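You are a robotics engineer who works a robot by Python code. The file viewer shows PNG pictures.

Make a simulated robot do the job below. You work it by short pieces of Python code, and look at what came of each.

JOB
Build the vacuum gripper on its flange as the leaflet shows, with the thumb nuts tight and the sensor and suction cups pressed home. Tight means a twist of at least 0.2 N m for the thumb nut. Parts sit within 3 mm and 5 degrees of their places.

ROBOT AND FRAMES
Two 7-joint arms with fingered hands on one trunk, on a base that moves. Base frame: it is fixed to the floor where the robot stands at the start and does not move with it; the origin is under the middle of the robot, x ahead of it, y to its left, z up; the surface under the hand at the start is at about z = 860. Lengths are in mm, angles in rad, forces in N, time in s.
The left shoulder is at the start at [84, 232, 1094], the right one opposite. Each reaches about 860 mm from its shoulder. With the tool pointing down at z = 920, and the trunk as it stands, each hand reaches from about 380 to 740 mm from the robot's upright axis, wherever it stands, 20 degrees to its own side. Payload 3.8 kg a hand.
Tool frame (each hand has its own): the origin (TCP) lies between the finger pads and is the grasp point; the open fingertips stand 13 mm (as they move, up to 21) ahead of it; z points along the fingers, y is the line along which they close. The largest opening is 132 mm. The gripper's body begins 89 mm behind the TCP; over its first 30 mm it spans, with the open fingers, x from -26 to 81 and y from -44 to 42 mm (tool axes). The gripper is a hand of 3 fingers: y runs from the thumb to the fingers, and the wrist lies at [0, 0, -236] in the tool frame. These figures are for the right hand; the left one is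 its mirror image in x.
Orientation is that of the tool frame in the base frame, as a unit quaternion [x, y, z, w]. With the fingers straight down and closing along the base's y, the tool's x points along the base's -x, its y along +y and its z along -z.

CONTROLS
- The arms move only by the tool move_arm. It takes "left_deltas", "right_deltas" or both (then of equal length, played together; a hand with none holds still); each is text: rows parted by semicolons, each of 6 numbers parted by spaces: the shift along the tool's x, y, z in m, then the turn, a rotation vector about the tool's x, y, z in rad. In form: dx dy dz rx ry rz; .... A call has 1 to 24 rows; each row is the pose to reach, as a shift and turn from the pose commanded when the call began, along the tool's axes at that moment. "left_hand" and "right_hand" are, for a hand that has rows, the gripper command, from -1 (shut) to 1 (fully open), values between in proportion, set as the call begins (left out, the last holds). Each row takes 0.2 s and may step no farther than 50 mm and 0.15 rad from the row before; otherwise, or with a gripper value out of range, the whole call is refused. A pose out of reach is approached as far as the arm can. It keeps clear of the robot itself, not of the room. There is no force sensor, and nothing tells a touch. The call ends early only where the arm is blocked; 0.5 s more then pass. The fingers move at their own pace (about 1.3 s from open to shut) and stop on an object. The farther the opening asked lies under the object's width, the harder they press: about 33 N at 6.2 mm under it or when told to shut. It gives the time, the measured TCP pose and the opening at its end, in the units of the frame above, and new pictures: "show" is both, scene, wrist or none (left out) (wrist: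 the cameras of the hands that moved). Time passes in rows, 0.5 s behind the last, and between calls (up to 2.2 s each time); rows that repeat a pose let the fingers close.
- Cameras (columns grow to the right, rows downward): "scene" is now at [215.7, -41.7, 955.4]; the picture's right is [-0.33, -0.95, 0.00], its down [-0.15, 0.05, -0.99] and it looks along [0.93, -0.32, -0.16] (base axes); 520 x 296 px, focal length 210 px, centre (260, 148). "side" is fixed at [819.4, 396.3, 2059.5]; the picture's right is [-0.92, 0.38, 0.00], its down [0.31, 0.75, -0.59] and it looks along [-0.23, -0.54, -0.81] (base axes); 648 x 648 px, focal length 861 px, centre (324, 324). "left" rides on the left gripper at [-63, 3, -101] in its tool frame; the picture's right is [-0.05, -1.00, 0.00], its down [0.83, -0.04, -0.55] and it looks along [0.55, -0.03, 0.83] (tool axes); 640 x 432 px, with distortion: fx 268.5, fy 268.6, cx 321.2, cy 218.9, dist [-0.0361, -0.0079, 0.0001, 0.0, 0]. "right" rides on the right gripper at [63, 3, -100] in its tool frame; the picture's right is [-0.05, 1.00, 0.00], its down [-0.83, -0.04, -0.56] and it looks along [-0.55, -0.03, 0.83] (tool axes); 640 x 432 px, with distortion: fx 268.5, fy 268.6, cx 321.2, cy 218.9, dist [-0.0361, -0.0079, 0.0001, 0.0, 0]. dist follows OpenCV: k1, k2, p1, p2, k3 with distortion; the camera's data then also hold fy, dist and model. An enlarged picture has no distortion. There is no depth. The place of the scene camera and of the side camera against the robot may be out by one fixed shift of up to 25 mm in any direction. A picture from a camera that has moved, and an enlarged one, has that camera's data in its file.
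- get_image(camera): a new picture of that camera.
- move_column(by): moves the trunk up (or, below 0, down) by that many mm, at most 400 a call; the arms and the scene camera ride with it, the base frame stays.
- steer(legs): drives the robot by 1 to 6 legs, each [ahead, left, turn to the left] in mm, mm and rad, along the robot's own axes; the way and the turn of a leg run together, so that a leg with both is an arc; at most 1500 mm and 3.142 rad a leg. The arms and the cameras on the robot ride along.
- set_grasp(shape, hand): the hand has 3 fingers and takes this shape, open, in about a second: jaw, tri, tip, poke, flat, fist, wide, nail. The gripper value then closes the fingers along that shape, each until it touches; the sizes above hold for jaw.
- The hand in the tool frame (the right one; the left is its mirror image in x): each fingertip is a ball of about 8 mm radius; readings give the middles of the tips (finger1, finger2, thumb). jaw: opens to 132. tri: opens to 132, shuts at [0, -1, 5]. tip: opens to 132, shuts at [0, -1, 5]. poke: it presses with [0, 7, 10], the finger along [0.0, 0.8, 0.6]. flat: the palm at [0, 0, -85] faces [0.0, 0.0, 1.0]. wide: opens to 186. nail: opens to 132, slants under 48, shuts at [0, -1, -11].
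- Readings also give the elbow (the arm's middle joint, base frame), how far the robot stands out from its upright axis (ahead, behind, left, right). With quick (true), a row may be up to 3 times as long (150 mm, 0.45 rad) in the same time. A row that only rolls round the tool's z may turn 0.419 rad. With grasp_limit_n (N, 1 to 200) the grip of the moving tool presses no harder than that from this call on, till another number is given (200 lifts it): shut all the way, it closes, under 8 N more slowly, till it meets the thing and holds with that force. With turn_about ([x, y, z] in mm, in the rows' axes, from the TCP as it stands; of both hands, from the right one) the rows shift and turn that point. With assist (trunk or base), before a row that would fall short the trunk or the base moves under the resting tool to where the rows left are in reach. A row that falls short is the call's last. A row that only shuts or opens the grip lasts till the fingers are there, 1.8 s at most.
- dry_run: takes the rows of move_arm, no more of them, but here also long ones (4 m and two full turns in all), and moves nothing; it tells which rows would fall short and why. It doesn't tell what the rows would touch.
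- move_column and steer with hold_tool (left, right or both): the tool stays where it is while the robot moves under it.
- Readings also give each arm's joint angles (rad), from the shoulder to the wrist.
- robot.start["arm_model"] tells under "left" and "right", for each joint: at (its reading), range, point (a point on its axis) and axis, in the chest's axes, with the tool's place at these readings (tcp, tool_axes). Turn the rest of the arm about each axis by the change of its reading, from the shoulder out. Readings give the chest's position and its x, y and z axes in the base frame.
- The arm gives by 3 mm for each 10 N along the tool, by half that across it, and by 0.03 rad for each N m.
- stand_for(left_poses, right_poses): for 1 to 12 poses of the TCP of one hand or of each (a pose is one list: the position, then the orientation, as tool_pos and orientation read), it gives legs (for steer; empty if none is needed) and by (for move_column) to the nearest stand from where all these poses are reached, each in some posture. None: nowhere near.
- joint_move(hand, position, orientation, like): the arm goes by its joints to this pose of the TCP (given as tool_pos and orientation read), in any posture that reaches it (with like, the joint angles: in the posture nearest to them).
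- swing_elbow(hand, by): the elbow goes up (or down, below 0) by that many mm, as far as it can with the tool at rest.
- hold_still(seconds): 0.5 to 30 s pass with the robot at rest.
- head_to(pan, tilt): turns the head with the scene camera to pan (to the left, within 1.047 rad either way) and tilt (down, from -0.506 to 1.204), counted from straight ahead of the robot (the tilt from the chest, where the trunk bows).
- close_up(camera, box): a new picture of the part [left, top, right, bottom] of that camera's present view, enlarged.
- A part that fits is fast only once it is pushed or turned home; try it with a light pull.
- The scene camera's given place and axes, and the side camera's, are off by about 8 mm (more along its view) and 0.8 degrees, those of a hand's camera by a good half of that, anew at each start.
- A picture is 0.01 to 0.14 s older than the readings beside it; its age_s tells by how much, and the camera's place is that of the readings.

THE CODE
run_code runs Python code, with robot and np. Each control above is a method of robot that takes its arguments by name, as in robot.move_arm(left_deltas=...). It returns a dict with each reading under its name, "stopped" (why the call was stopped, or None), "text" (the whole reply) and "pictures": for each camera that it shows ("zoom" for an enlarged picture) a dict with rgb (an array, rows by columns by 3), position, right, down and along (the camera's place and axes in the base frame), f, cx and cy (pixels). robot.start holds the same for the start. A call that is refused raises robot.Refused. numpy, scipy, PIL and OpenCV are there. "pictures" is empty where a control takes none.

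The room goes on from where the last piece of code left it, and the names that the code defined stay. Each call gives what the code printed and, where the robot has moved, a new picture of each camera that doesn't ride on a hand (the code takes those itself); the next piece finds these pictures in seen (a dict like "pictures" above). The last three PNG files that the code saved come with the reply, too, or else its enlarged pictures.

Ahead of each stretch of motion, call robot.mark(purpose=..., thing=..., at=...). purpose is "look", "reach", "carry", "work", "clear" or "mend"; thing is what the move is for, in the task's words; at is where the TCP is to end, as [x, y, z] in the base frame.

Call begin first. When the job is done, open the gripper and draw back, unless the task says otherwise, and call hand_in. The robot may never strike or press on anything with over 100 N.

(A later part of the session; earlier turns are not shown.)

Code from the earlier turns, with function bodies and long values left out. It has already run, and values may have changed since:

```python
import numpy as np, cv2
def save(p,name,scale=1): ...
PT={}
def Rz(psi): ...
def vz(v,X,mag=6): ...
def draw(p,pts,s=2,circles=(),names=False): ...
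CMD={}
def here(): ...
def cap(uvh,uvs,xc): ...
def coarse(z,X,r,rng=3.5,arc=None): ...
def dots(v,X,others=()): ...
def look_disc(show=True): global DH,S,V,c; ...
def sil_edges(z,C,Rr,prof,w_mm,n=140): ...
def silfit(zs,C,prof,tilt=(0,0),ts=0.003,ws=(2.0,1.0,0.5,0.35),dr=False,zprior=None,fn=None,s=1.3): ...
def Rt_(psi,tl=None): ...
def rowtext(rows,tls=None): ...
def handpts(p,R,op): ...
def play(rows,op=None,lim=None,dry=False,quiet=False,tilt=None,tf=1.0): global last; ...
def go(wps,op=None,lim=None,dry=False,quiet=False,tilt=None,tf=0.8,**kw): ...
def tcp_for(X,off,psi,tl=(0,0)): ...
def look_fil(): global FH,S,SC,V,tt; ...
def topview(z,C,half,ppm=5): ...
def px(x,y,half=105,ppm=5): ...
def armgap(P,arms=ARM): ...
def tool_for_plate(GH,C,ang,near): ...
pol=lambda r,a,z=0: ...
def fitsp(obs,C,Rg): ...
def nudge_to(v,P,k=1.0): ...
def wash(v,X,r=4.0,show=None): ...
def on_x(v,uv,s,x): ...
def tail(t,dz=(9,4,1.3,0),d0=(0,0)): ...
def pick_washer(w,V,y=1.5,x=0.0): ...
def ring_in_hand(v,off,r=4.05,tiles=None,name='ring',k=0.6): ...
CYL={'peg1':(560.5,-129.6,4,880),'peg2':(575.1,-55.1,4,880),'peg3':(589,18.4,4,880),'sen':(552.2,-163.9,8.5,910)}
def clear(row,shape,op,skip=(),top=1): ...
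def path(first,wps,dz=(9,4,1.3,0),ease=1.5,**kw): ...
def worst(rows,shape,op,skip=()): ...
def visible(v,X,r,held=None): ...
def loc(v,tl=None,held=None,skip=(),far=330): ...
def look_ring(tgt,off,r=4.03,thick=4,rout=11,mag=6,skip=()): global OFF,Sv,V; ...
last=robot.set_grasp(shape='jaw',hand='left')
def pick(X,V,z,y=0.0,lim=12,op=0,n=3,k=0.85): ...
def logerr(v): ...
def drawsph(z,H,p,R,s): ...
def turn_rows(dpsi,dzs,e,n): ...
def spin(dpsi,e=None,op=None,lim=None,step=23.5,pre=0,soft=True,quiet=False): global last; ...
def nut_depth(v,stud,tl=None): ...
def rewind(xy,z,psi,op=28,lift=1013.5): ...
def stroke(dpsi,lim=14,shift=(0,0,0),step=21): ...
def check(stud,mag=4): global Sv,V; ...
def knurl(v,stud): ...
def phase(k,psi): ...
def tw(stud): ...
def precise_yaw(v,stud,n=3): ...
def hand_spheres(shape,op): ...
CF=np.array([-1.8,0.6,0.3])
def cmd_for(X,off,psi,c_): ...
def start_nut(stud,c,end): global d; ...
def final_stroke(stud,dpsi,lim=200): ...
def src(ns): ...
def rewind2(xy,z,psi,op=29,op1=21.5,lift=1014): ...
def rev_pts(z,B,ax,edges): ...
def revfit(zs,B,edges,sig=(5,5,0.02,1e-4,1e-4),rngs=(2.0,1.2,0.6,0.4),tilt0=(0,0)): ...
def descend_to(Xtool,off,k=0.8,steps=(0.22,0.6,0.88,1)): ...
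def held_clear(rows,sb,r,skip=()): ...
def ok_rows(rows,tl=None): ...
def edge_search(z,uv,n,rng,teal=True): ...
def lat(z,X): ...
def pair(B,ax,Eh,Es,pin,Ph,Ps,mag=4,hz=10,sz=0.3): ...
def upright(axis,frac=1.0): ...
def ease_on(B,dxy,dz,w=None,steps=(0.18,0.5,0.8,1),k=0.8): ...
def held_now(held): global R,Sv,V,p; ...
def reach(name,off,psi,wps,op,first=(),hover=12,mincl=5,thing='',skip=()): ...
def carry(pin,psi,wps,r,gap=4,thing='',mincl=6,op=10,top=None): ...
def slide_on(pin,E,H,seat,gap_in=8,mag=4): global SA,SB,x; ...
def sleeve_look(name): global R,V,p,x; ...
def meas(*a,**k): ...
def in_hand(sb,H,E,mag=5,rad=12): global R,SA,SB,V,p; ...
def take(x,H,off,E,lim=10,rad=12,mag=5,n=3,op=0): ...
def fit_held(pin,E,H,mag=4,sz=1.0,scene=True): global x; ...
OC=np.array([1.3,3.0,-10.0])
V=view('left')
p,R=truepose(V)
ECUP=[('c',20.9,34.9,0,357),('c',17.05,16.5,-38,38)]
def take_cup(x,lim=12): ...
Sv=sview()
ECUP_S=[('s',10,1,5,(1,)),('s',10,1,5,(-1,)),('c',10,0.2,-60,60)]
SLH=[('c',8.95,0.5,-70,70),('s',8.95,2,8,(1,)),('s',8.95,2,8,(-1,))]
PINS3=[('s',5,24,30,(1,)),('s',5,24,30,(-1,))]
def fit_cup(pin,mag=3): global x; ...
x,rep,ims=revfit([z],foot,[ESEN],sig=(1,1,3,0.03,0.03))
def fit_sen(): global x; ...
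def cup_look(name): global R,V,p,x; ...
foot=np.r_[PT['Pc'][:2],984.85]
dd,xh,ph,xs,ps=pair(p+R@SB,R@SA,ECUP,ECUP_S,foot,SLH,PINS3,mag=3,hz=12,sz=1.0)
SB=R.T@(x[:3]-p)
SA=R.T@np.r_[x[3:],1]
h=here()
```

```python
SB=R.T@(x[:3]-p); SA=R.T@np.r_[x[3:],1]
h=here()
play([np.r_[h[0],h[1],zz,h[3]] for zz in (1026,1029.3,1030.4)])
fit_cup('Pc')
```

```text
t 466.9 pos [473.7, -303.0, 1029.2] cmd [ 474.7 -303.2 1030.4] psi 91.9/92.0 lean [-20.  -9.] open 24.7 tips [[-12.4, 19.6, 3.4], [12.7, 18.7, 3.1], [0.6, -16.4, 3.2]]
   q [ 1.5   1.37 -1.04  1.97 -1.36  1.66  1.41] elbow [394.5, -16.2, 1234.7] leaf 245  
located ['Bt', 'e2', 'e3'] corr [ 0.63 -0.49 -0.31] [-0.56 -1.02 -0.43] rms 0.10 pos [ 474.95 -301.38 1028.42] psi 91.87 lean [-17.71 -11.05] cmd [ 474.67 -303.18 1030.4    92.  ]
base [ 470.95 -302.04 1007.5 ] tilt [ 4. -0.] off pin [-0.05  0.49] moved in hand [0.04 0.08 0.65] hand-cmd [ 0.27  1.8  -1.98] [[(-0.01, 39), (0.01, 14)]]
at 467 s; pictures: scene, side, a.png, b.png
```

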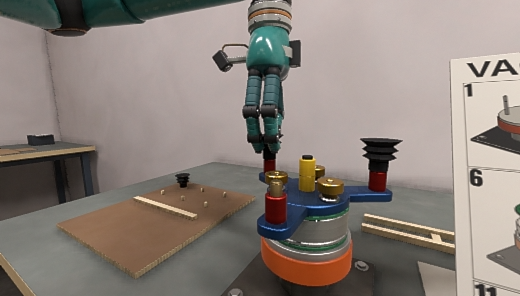

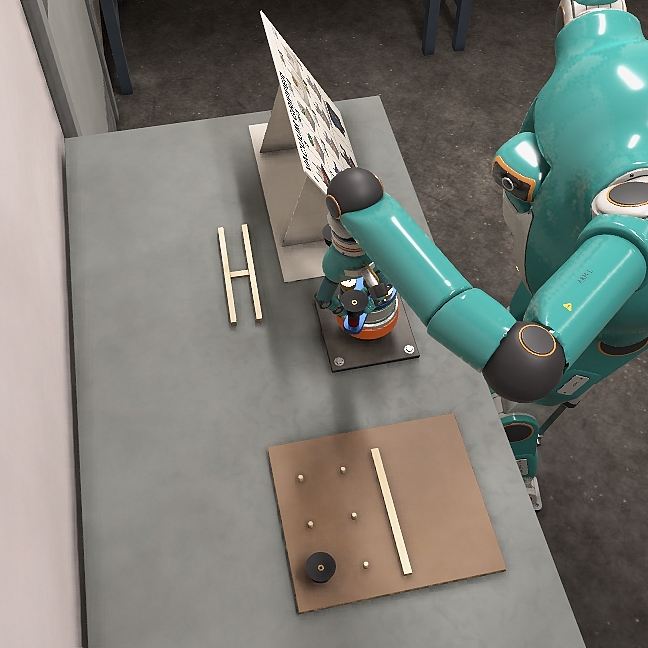

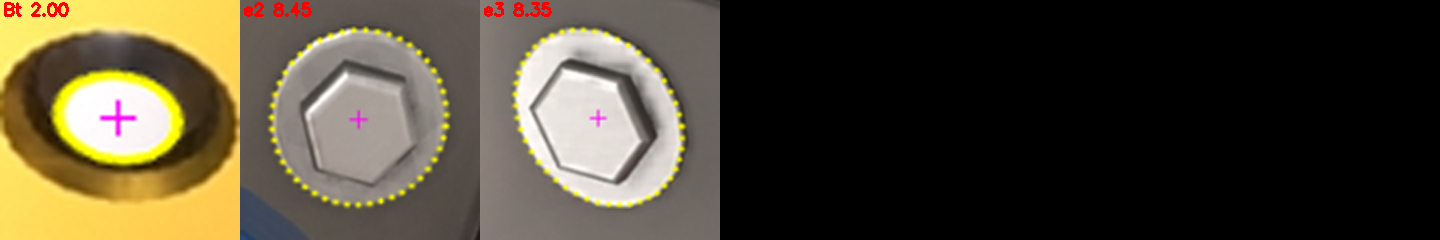

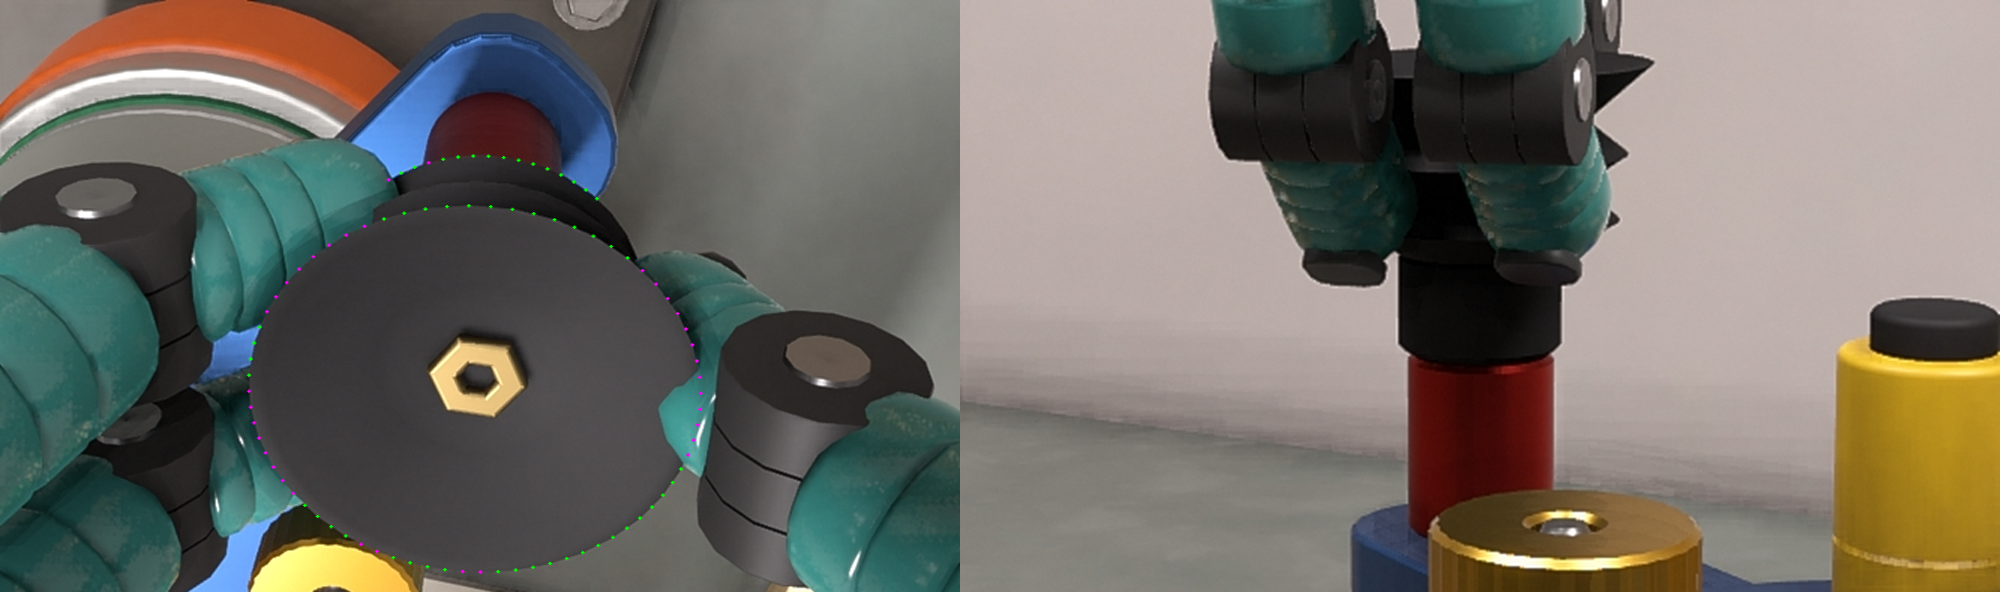

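```python
CYL['cC']=(PT['Pc'][0],PT['Pc'][1],21,1042.7)
def leave_cup(pin):
    h=here(); robot.mark(purpose='clear',thing='suction cup',at=[float(round(h[0])),float(round(h[1])),1058.])
    xy=h[:2]+(PT[pin][:2]-Rz(h[3])[:2,:2]@np.array([0,1.3])-CF[:2]*0.5-h[:2])*0.5
    play([np.r_[h[:2],h[2]-1.5,h[3]]]*2+[np.r_[xy,zz,h[3]] for zz in (1034,1048,1059)],op=50,tilt=(0,0),quiet=True)
    held_now(None); z=vz(V,PT[pin]+[0,0,12],3); y,rep,ims=revfit([z],np.r_[PT[pin][:2],1007.6],[ECUP],sig=(3,3,2.0,0.05,0.05)); print('cup on',pin,y[:3],'tilt',y[3:]*1000,rep)
    save(np.hstack([ims[0][:592],draw(vz(Sv,PT[pin]+[0,0,2],6 if pin!='Pa' else 3.5),[],2)[:592]]),'c.png')
leave_cup('Pc')
reach('cup3',OC,85,[np.r_[495,-268,1066,91],np.r_[632,-35,990,86]],50,thing='suction cup',hover=22)
cup_look('cup3')
```

```text
located ['Bt', 'e3'] corr [-0.05  0.   -0.29] [-0.3   0.86  0.74] rms 0.11 pos [ 474.17 -300.89 1059.36] psi 91.78 lean [-1.17  0.22] cmd [ 473.94 -302.98 1059.     92.  ]
cup on Pc [ 471.07 -302.29 1007.33] tilt [2.67 1.36] [[(0.0, 70), (0.01, 14)]]
(9.6, 'cC')
[[482.0, -290.0, 1063.0, 92.0], [501.0, -259.0, 1066.0, 91.0], [519.0, -227.0, 1062.0, 90.0], [538.0, -195.0, 1055.0, 89.0], [556.0, -164.0, 1047.0, 89.0], [575.0, -133.0, 1037.0, 88.0], [593.0, -103.0, 1026.0, 87.0], [610.0, -73.0, 1012.0, 87.0], [627.0, -44.0, 996.0, 86.0], [641.0, -19.0, 973.0, 86.0], [652.0, -0.0, 943.0, 85.0], [655.0, 6.0, 929.0, 85.0], [655.0, 6.0, 920.0, 85.0], [655.0, 6.0, 917.0, 85.0]]
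14 rows: every row is in reach | leaf 165
t 471.4 pos [654.5, 4.4, 918.4] cmd [655.4   5.8 917.2] psi 84.6/85.0 lean [-6.  3.] open 51.3 tips [[-12.3, 32.9, 5.2], [12.0, 34.2, 4.9], [0.3, -33.7, 4.4]]
   q [ 1.14  1.48 -1.1   0.99 -1.41  1.44  0.1 ] elbow [363.1, 30.0, 1196.4] leaf 462  
[652.93   7.92 870.14  -0.    -0.  ] [[(0.0, 72), (0.0, 16)]] top in tool [-0.31  2.85 11.46]
at 471 s; pictures: scene, side, a.png, c.png, b.png
```

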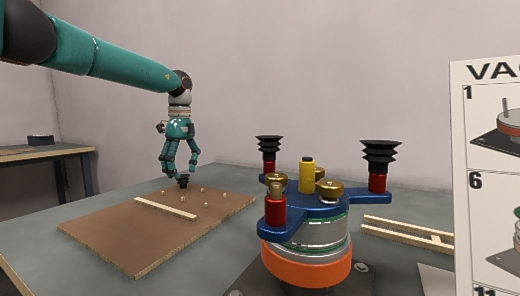

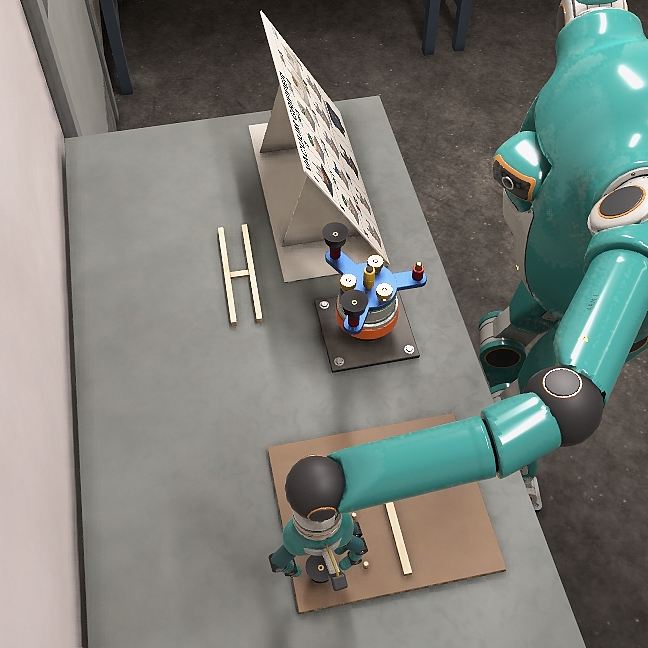

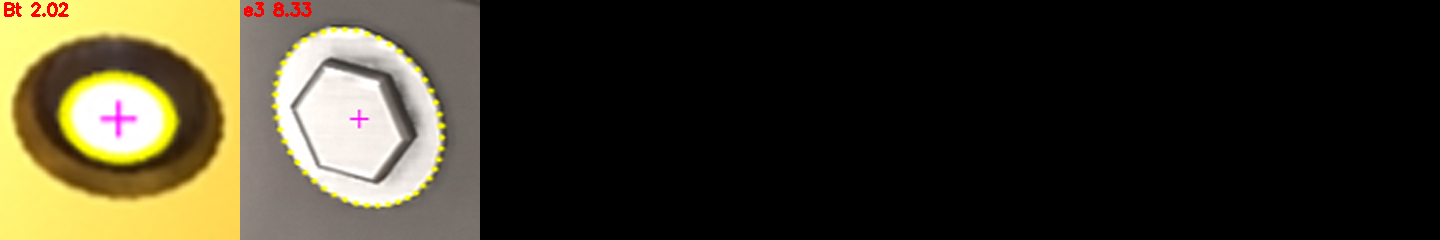

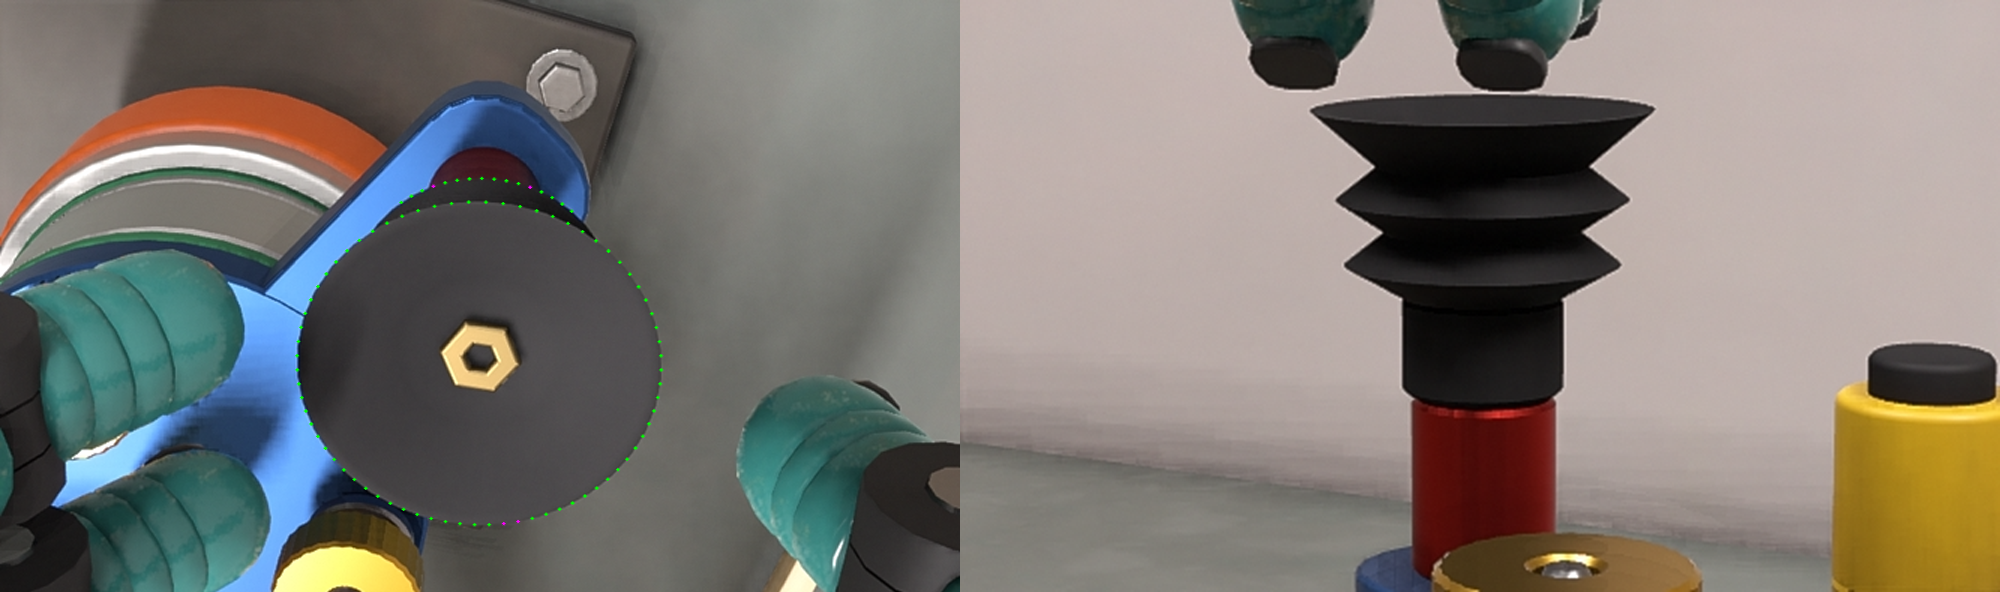

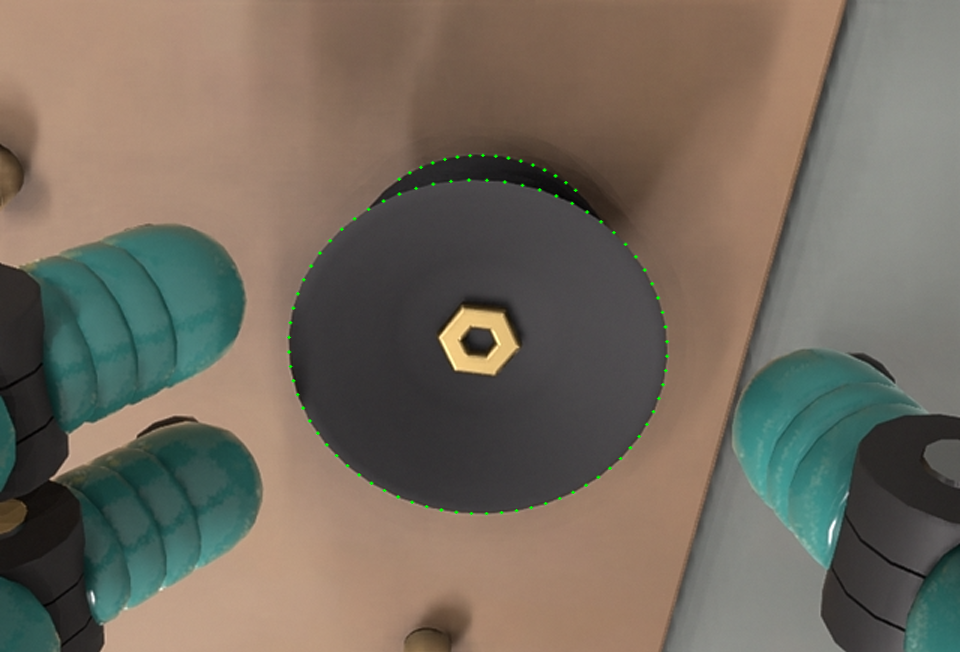

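```python
print('room at the last pin',clear(np.r_[342,-347,1026,92],'jaw',50,skip=('Pa','sA'),top=3))
CYL.pop('cup3'); take_cup(x)
assert 27<last['left_opening']<34 and abs(SB[2]-24)<3.5 and np.hypot(SA[0],SA[1])<0.08
carry('Pa',92,[np.r_[646,-3,965,86],np.r_[490,-170,1060,89],np.r_[362,-322,1074,91]],18,thing='suction cup',op=31)
held_now([1.3,2.6,0,24]); foot=np.r_[PT['Pa'][:2],984.85]
dd,xh,ph,xs,ps=pair(p+R@SB,R@SA,ECUP,ECUP_S,foot,SLH,PINS3,mag=3,hz=12,sz=1.0); print('moved in hand',R.T@(xh[:3]-p)-SB,'pin',PT['Pa'])
```

```text
room at the last pin [(20.6, 'Ct'), (22.9, 'P0'), (28.7, 'At')]
t 474.6 pos [655.0, 7.7, 896.6] cmd [655.6   7.2 895.7] psi 84.7/85.0 lean [-6.  3.] open 29.3 tips [[-12.1, 21.1, 4.4], [12.4, 22.6, 4.9], [-0.1, -23.7, 4.0]]
   q [ 1.11  1.46 -1.11  0.98 -1.41  1.4   0.1 ] elbow [364.1, 31.7, 1179.9] leaf 462  
located [] corr [0. 0. 0.] [0. 0. 0.] rms 0.00 pos [654.43   8.56 895.92] psi 84.63 lean [-5.81  2.81] cmd [655.64   7.17 895.73  85.  ]
[652.27   7.25 871.55   0.02  -0.01] [20.33 -6.32] [[(0.01, 50), (0.04, 12)]]
top in tool [  1.64   1.36 -10.53] base in tool [ 1.56  1.87 24.38]
tilt [ -2. -15.   0.] (28.9, 'peg3') (14.1, 'sA') (16.7, 'Pa')
[[656.0, 7.0, 899.0, 85.0], [656.0, 7.0, 908.0, 85.0], [655.0, 6.0, 924.0, 85.0], [647.0, -2.0, 962.0, 86.0], [629.0, -21.0, 991.0, 87.0], [605.0, -46.0, 1010.0, 87.0], [580.0, -73.0, 1026.0, 88.0], [554.0, -100.0, 1039.0, 88.0], [528.0, -128.0, 1049.0, 88.0], [502.0, -156.0, 1057.0, 89.0], [476.0, -186.0, 1062.0, 89.0], [450.0, -216.0, 1066.0, 90.0], [425.0, -246.0, 1069.0, 90.0], [399.0, -276.0, 1072.0, 90.0], [374.0, -307.0, 1074.0, 91.0], [350.0, -337.0, 1068.0, 91.0], [342.0, -348.0, 1059.0, 92.0], [342.0, -348.0, 1050.0, 92.0], [342.0, -348.0, 1047.0, 92.0], [342.0, -348.0, 1046.0, 92.0]]
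20 rows: every row is in reach | leaf 125
t 478.8 pos [340.0, -348.0, 1046.1] cmd [ 341.9 -347.6 1045.7] psi 91.6/92.0 lean [16. -7.] open 28.9 tips [[-12.1, 21.1, 4.4], [12.4, 22.6, 4.9], [-0.1, -23.7, 4.0]]
   q [ 1.63  1.24 -1.    2.34 -1.26  1.66  1.94] elbow [410.4, -59.9, 1246.0] leaf 258  
located ['Bt', 'Ct', 'e2', 'e3'] corr [-0.22  0.11  0.79] [-1.04 -0.97 -1.22] rms 0.30 pos [ 341.51 -347.2  1045.3 ] psi 91.66 lean [16.55 -4.66] cmd [ 341.9  -347.61 1045.68   92.  ]
hand: part [ 340.37 -349.25 1021.17] tilt [-4.  4.] pin [ 340.11 -346.84] diff [ 0.26 -2.41] | scene lateral 2.22 (hand says 2.40), tilt lateral -5 (hand -5), base over foot 36.74
   res [[(-0.01, 49), (0.01, 16)]] [[(0.01, 21), (0.02, 7), (0.02, 6)]] [[(0.04, 5), (-0.03, 5), (0.01, 21)]] [[(0.0, 7), (0.03, 7)]]
   combined offset [ 0.25 -2.24]
moved in hand [ 0.33 -0.28 -0.26] pin [ 340.1  -347.33 1017.6 ]
at 479 s; pictures: scene, side, a.png, b.png
```

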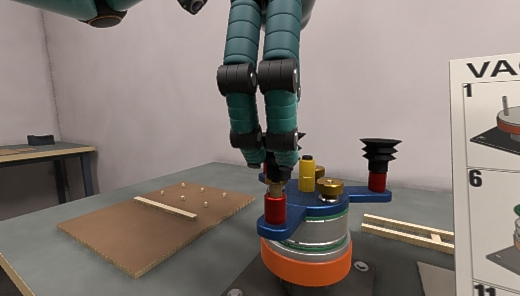

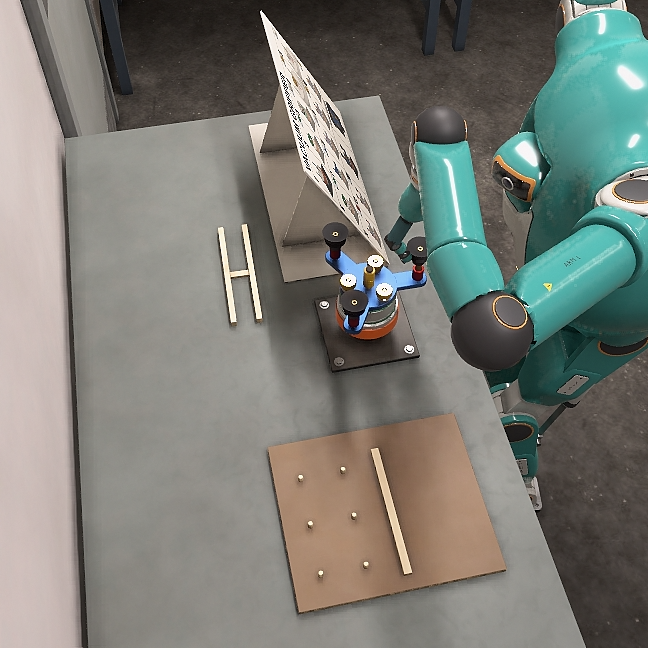

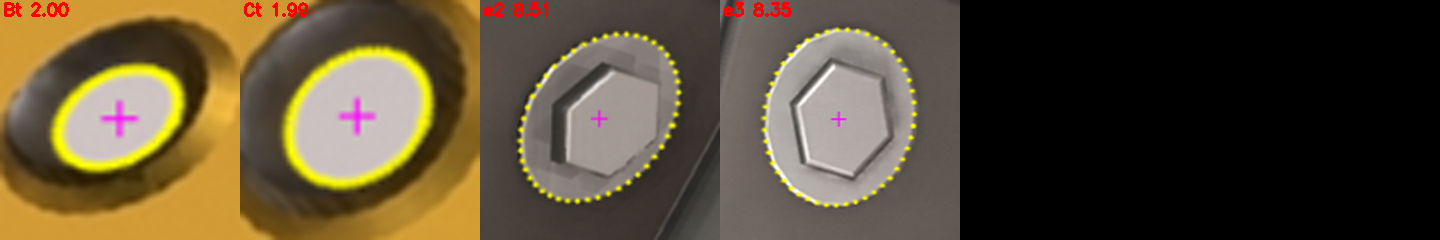

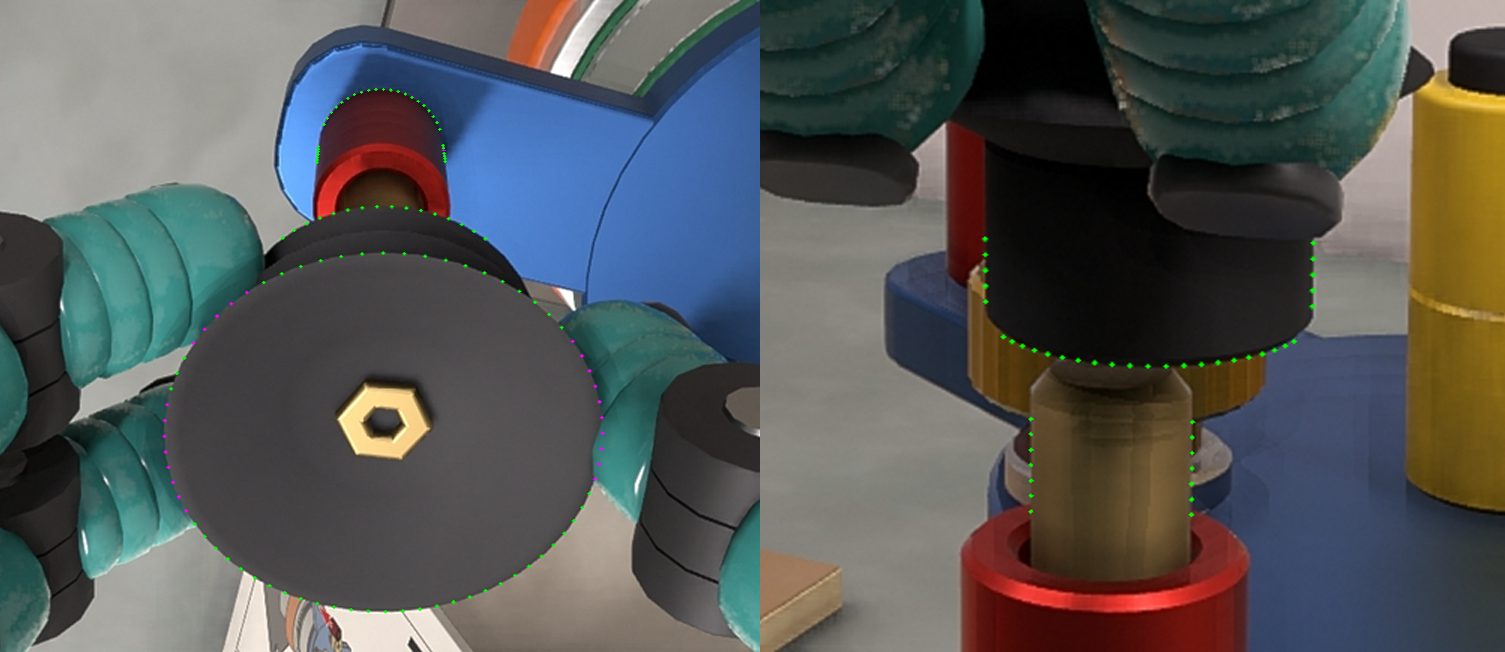

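```python
SB=R.T@(xh[:3]-p); SA=R.T@np.r_[xh[3:],1]
ease_on(xh[:3],dd,-7.5,None,steps=(0.04,0.2,0.55,0.87,1),k=0.75)
fit_cup('Pa')
```

```text
t 480.3 pos [340.2, -347.3, 1039.0] cmd [ 341.7 -345.9 1038.2] psi 91.8/92.0 lean [13. -1.] open 24.2 tips [[-11.8, 15.9, 4.2], [12.3, 18.5, 4.9], [0.1, -19.9, 3.6]]
   q [ 1.65  1.26 -1.03  2.36 -1.27  1.64  1.94] elbow [410.6, -57.3, 1245.5] leaf 252  
located ['Bt', 'Ct', 'e2', 'e3'] corr [-0.35  0.53  0.27] [-0.85 -1.45 -0.8 ] rms 0.22 pos [ 342.   -344.8  1037.05] psi 91.66 lean [14.57 -2.65] cmd [ 341.71 -345.93 1038.18   92.  ]
base [ 340.68 -350.07 1015.7 ] tilt [-22.  95.] off pin [ 0.59 -2.74] moved in hand [ 3.27  0.19 -2.78] hand-cmd [ 0.29  1.13 -1.13] [[(0.04, 39), (-0.07, 13)]]
at 480 s; pictures: scene, side, a.png, b.png
```

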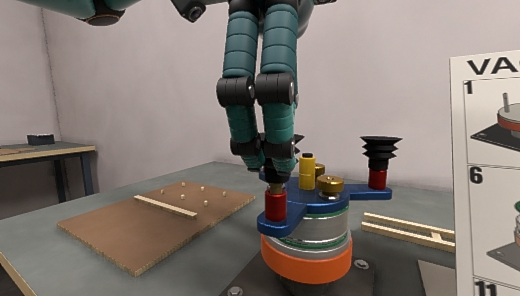

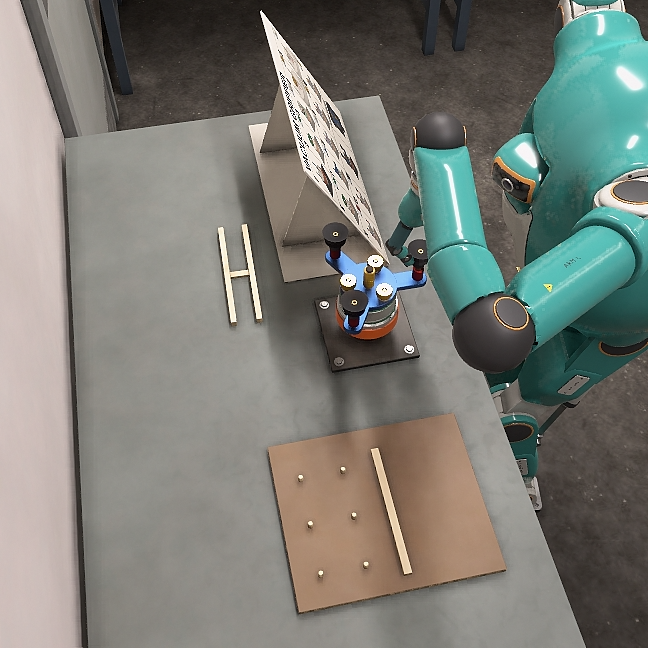

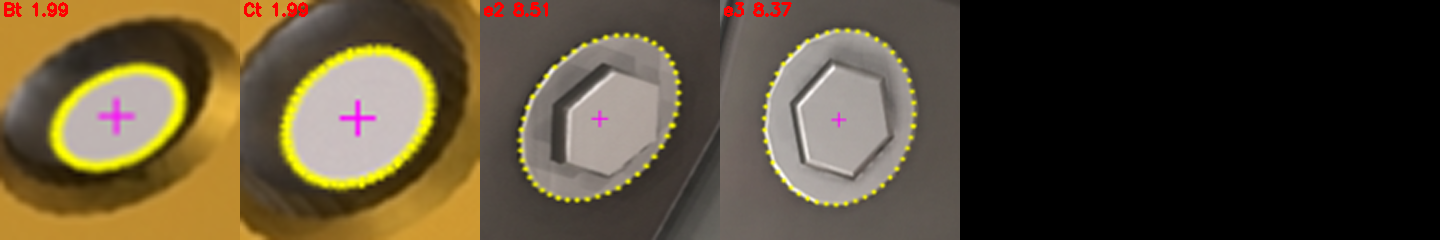

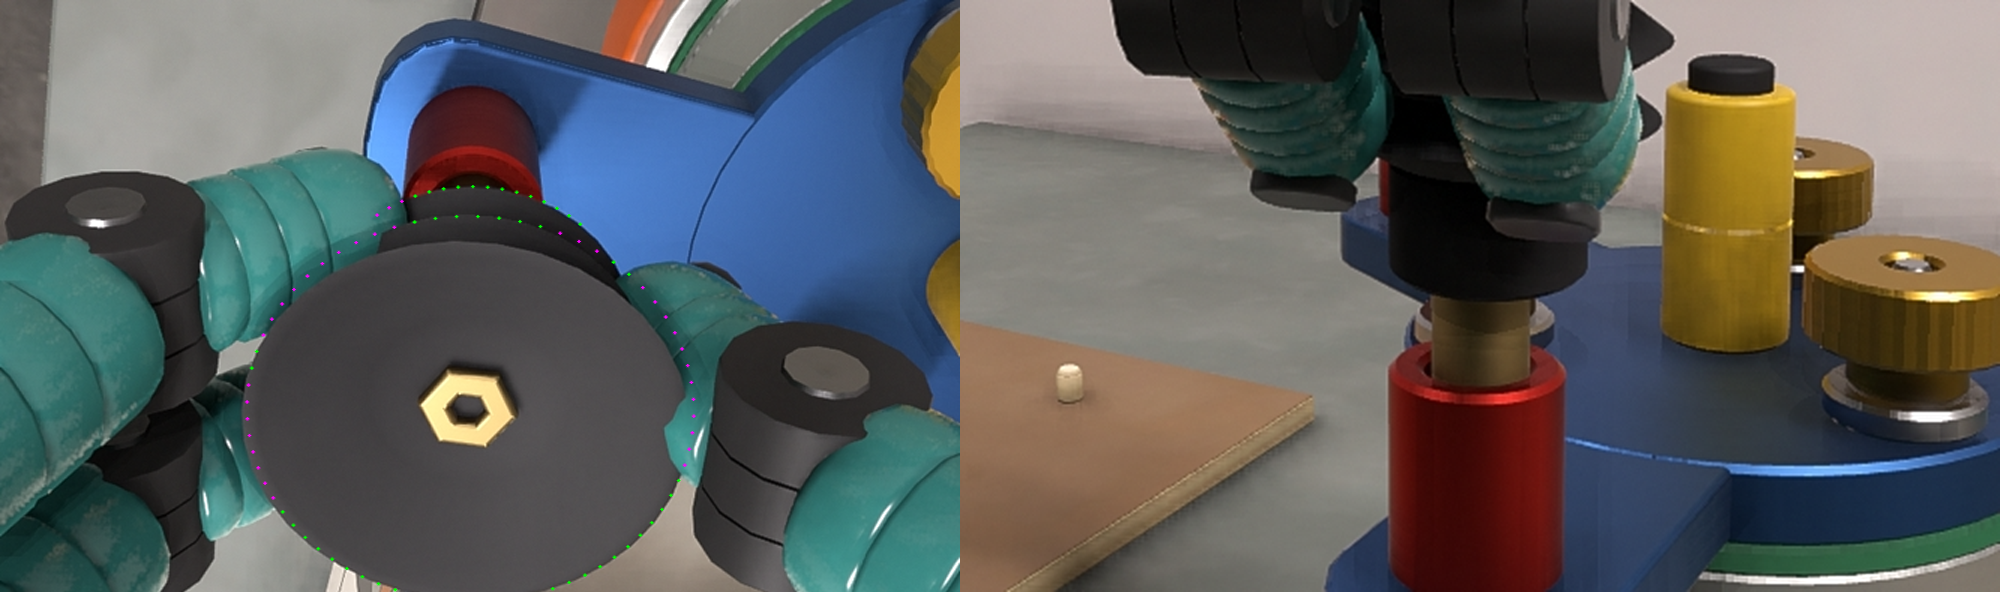

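```python
z=vz(V,np.r_[PT['Pa'][:2],1016+25],2.6)
best=[]
for z0 in (1015,1016.5,1018):
    for ty in (0,-0.05):
        y,rep,ims=revfit([z],np.r_[PT['Pa'][:2]+[0,-0.5],z0],[ECUP],sig=(3,3,2.0,0.08,0.08),tilt0=(-0.02,ty),rngs=(2,1.2,0.6,0.4)); print(y[:3],(y[3:]*1000).round(0),rep); best.append((rep[0][0][1]+rep[0][1][1],y,ims))
n_,x,ims=max(best,key=lambda a:a[0]); print('best',x,'in hand',R.T@(x[:3]-p),SB)
zs=vz(Sv,PT['Pa']+[0,0,-2],5)
xs,rs,i3=revfit([zs],x[:3],[ECUP_S],sig=(1,1,3,0.05,0.05),tilt0=x[3:],rngs=(2.5,1.5,0.7,0.5)); ps,rp,i4=revfit([zs],foot,[[('s',5,23,27,(1,)),('s',5,23,27,(-1,))]],sig=(1,1,3,1e-4,1e-4))
ls,us=lat(zs,x[:3]); print('scene lateral',ls@(xs-ps)[:2],'tilt',ls@xs[3:]*1000,'z',xs[2])
save(np.hstack([ims[0][:444],i3[0][:444]]),'b.png')
```

```text
[ 340.93 -347.33 1016.43] [-42. -12.] [[(-0.01, 45), (0.01, 14)]]
[ 340.94 -347.34 1016.42] [-42. -12.] [[(-0.0, 45), (0.01, 13)]]
[ 340.92 -347.3  1016.45] [-42. -12.] [[(-0.0, 45), (0.01, 14)]]
[ 340.92 -347.3  1016.45] [-42. -12.] [[(-0.0, 45), (0.01, 13)]]
[ 340.91 -347.27 1016.48] [-41. -13.] [[(-0.0, 45), (-0.0, 13)]]
[ 339.75 -347.64 1014.81] [   2. -146.] [[(-0.02, 23), (-0.02, 12)]]
best [ 340.93 -347.33 1016.43   -0.04   -0.01] in hand [ 2.43  1.44 20.61] [ 1.89  1.59 24.12]
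scene lateral 0.7111042390864234 tilt -6.168537266523934 z 1016.8618808638803
at 480 s; pictures: b.png
```

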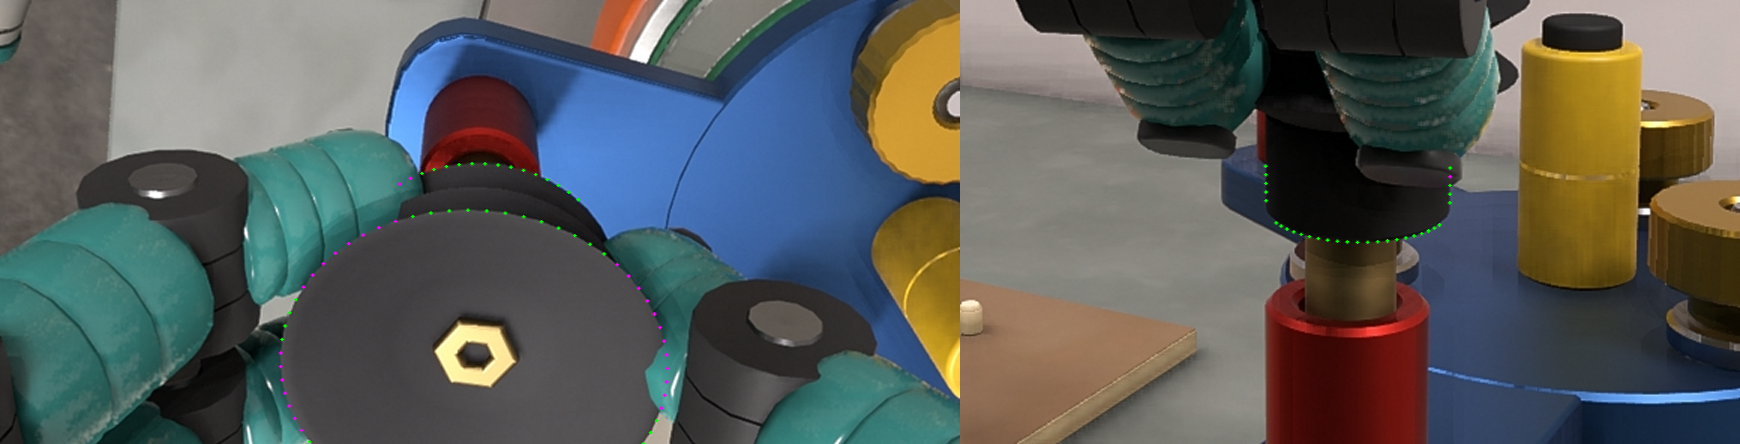

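```python
SB=R.T@(x[:3]-p); SA=R.T@np.r_[x[3:],1]
ease_on(x[:3],np.array([0.85,-0.4]),-4,upright(np.r_[x[3:],1],0.8),steps=(0,0.25,0.7,1),k=1.0)
def fit_cup(pin,mag=2.6):
    global x
    held_now([1.3,2.6,0,24]); B=p+R@SB; z=vz(V,B+[0,0,26],mag); best=[]
    for dz in (0,2,4):
        y,rep,ims=revfit([z],np.r_[PT[pin][:2],B[2]+dz],[ECUP],sig=(3,3,2.0,0.06,0.06),tilt0=(-0.01,0),rngs=(2,1.2,0.6,0.4)); best.append((rep[0][0][1]+rep[0][1][1],y,ims,rep))
    n_,x,ims,rep=max(best,key=lambda a:a[0]); sb=R.T@(x[:3]-p)
    print('base',x[:3],'tilt',(x[3:]*1000).round(0),'off pin',x[:2]-PT[pin][:2],'moved in hand',sb-SB,'hand-cmd',p-CMD['p'],rep)
    zs=vz(Sv,PT[pin]+[0,0,-4],6 if pin!='Pa' else 4); save(np.hstack([ims[0][:592],draw(zs,[],2)[:592]]),'b.png'); return sb-SB
fit_cup('Pa')
```

```text
t 481.4 pos [340.9, -345.6, 1034.9] cmd [ 341.6 -345.3 1034.1] psi 91.8/92.0 lean [-24. -13.] open 24.0 tips [[-11.8, 15.9, 4.2], [12.3, 18.5, 4.9], [0.1, -19.9, 3.6]]
   q [ 1.62  1.28 -1.02  2.35 -1.26  1.62  1.91] elbow [410.6, -51.9, 1244.4] leaf 249  
located ['Bt', 'Ct', 'e2', 'e3'] corr [-0.06 -0.04 -0.94] [ 0.44 -0.86 -0.63] rms 0.27 pos [ 341.76 -343.68 1034.55] psi 91.69 lean [-20.1  -14.23] cmd [ 341.55 -345.34 1034.12   92.  ]
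base [ 340.15 -346.58 1013.88] tilt [-7.  6.] off pin [0.06 0.75] moved in hand [ 0.14 -0.18  0.13] hand-cmd [0.2  1.66 0.43] [[(-0.0, 44), (0.01, 14)]]
at 481 s; pictures: scene, side, a.png, b.png
```

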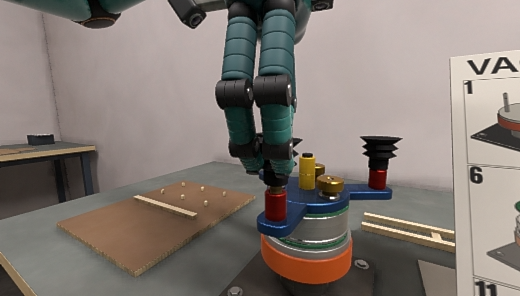

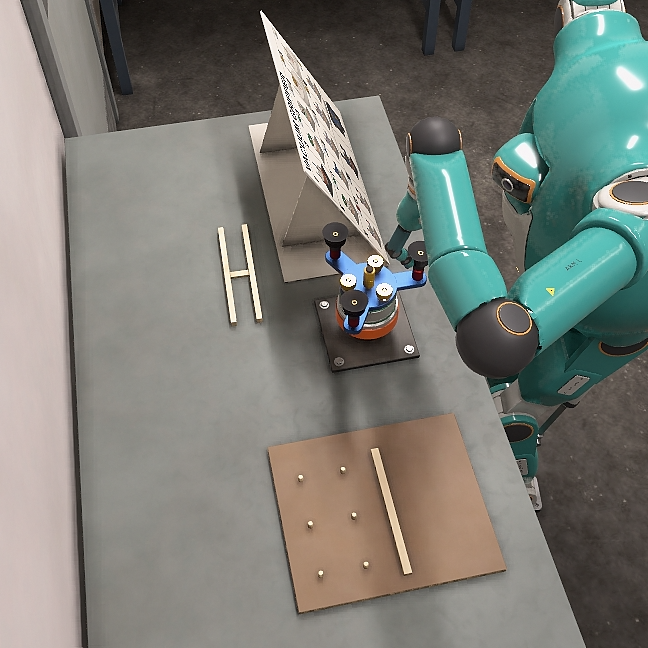

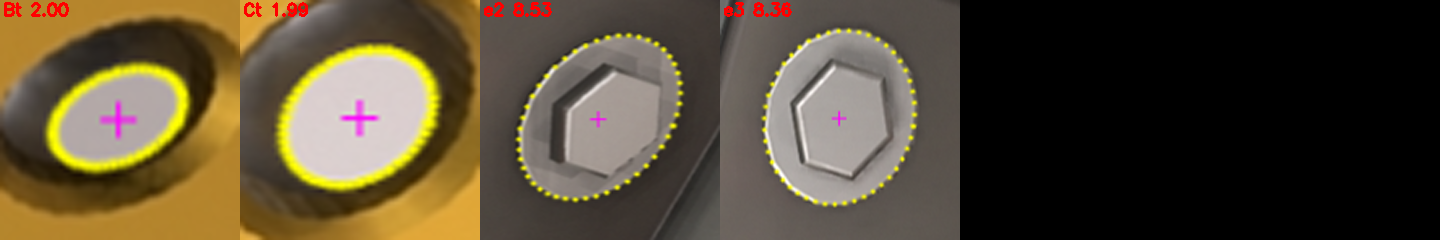

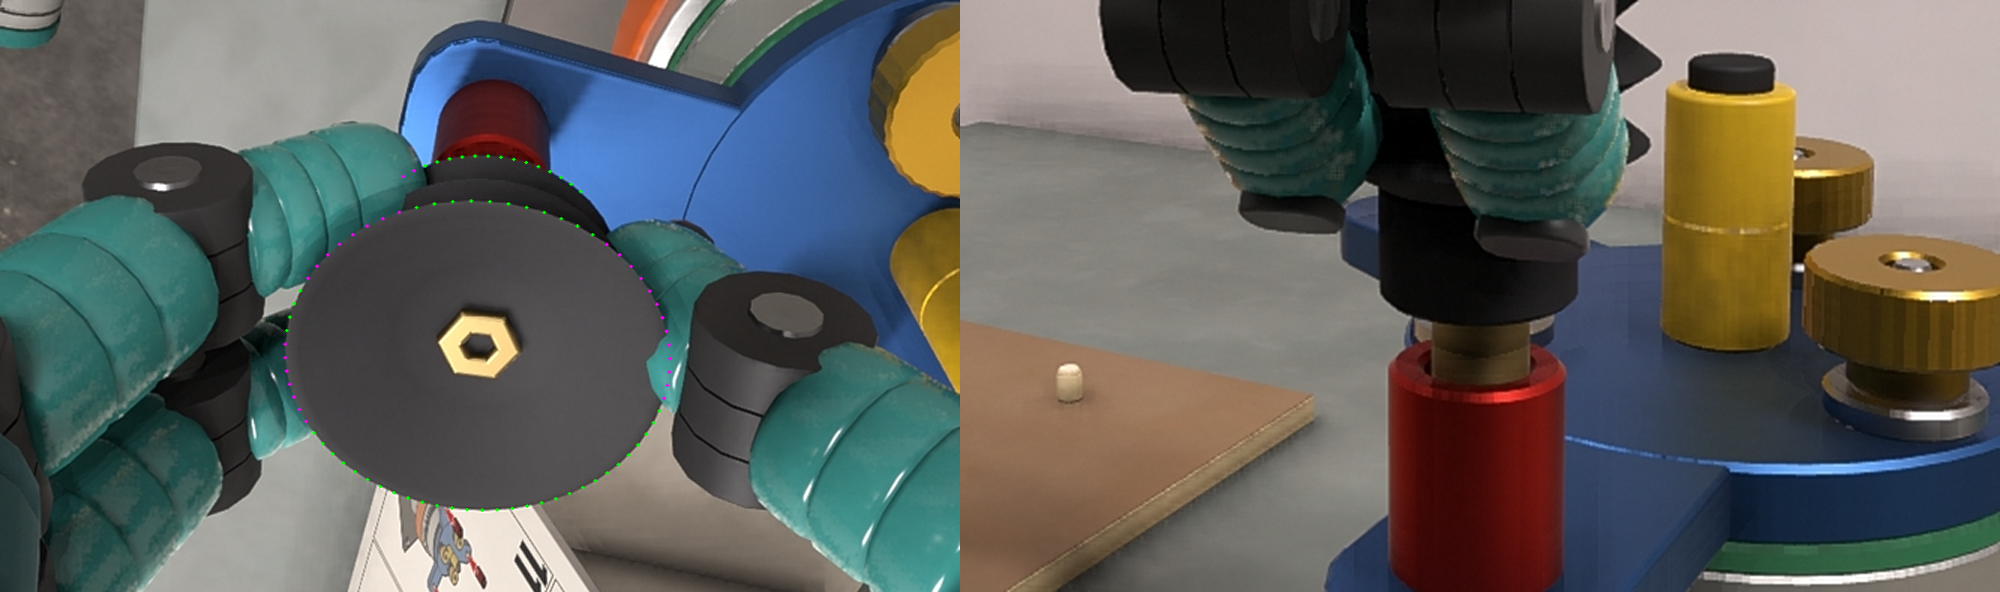

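```python
robot.mark(purpose='work',thing='suction cup',at=[342.,-345.,1027.])
SB=R.T@(x[:3]-p); SA=R.T@np.r_[x[3:],1]
h=here()
play([h+[0.4*s,-0.2*s,-z,0] for z,s in ((1,0),(3.5,0.3),(7,0.6),(10.3,1),(12.5,1),(13.4,1))],op=0,lim=24)
fit_cup('Pa')
```

```text
t 482.8 pos [341.2, -345.5, 1026.1] cmd [ 342.  -345.5 1020.7] psi 91.8/92.0 lean [-22. -14.] open 21.9 tips [[-12.7, 14.0, 4.3], [12.5, 17.1, 5.3], [-0.2, -17.5, 3.5]]
   q [ 1.6   1.27 -1.03  2.35 -1.29  1.61  1.91] elbow [407.7, -52.5, 1236.7] leaf 243  
located ['Bt', 'Ct', 'e2', 'e3'] corr [-0.52  0.48 -0.31] [-0.32 -0.69  0.13] rms 0.21 pos [ 342.09 -344.07 1024.69] psi 91.69 lean [-19.8  -15.03] cmd [ 341.95 -345.54 1020.72   92.  ]
base [ 340.32 -347.32 1006.88] tilt [-4. -1.] off pin [0.22 0.  ] moved in hand [ 0.38  0.24 -2.85] hand-cmd [0.14 1.47 3.96] [[(-0.0, 50), (0.01, 12)]]
at 483 s; pictures: scene, side, a.png, b.png
```

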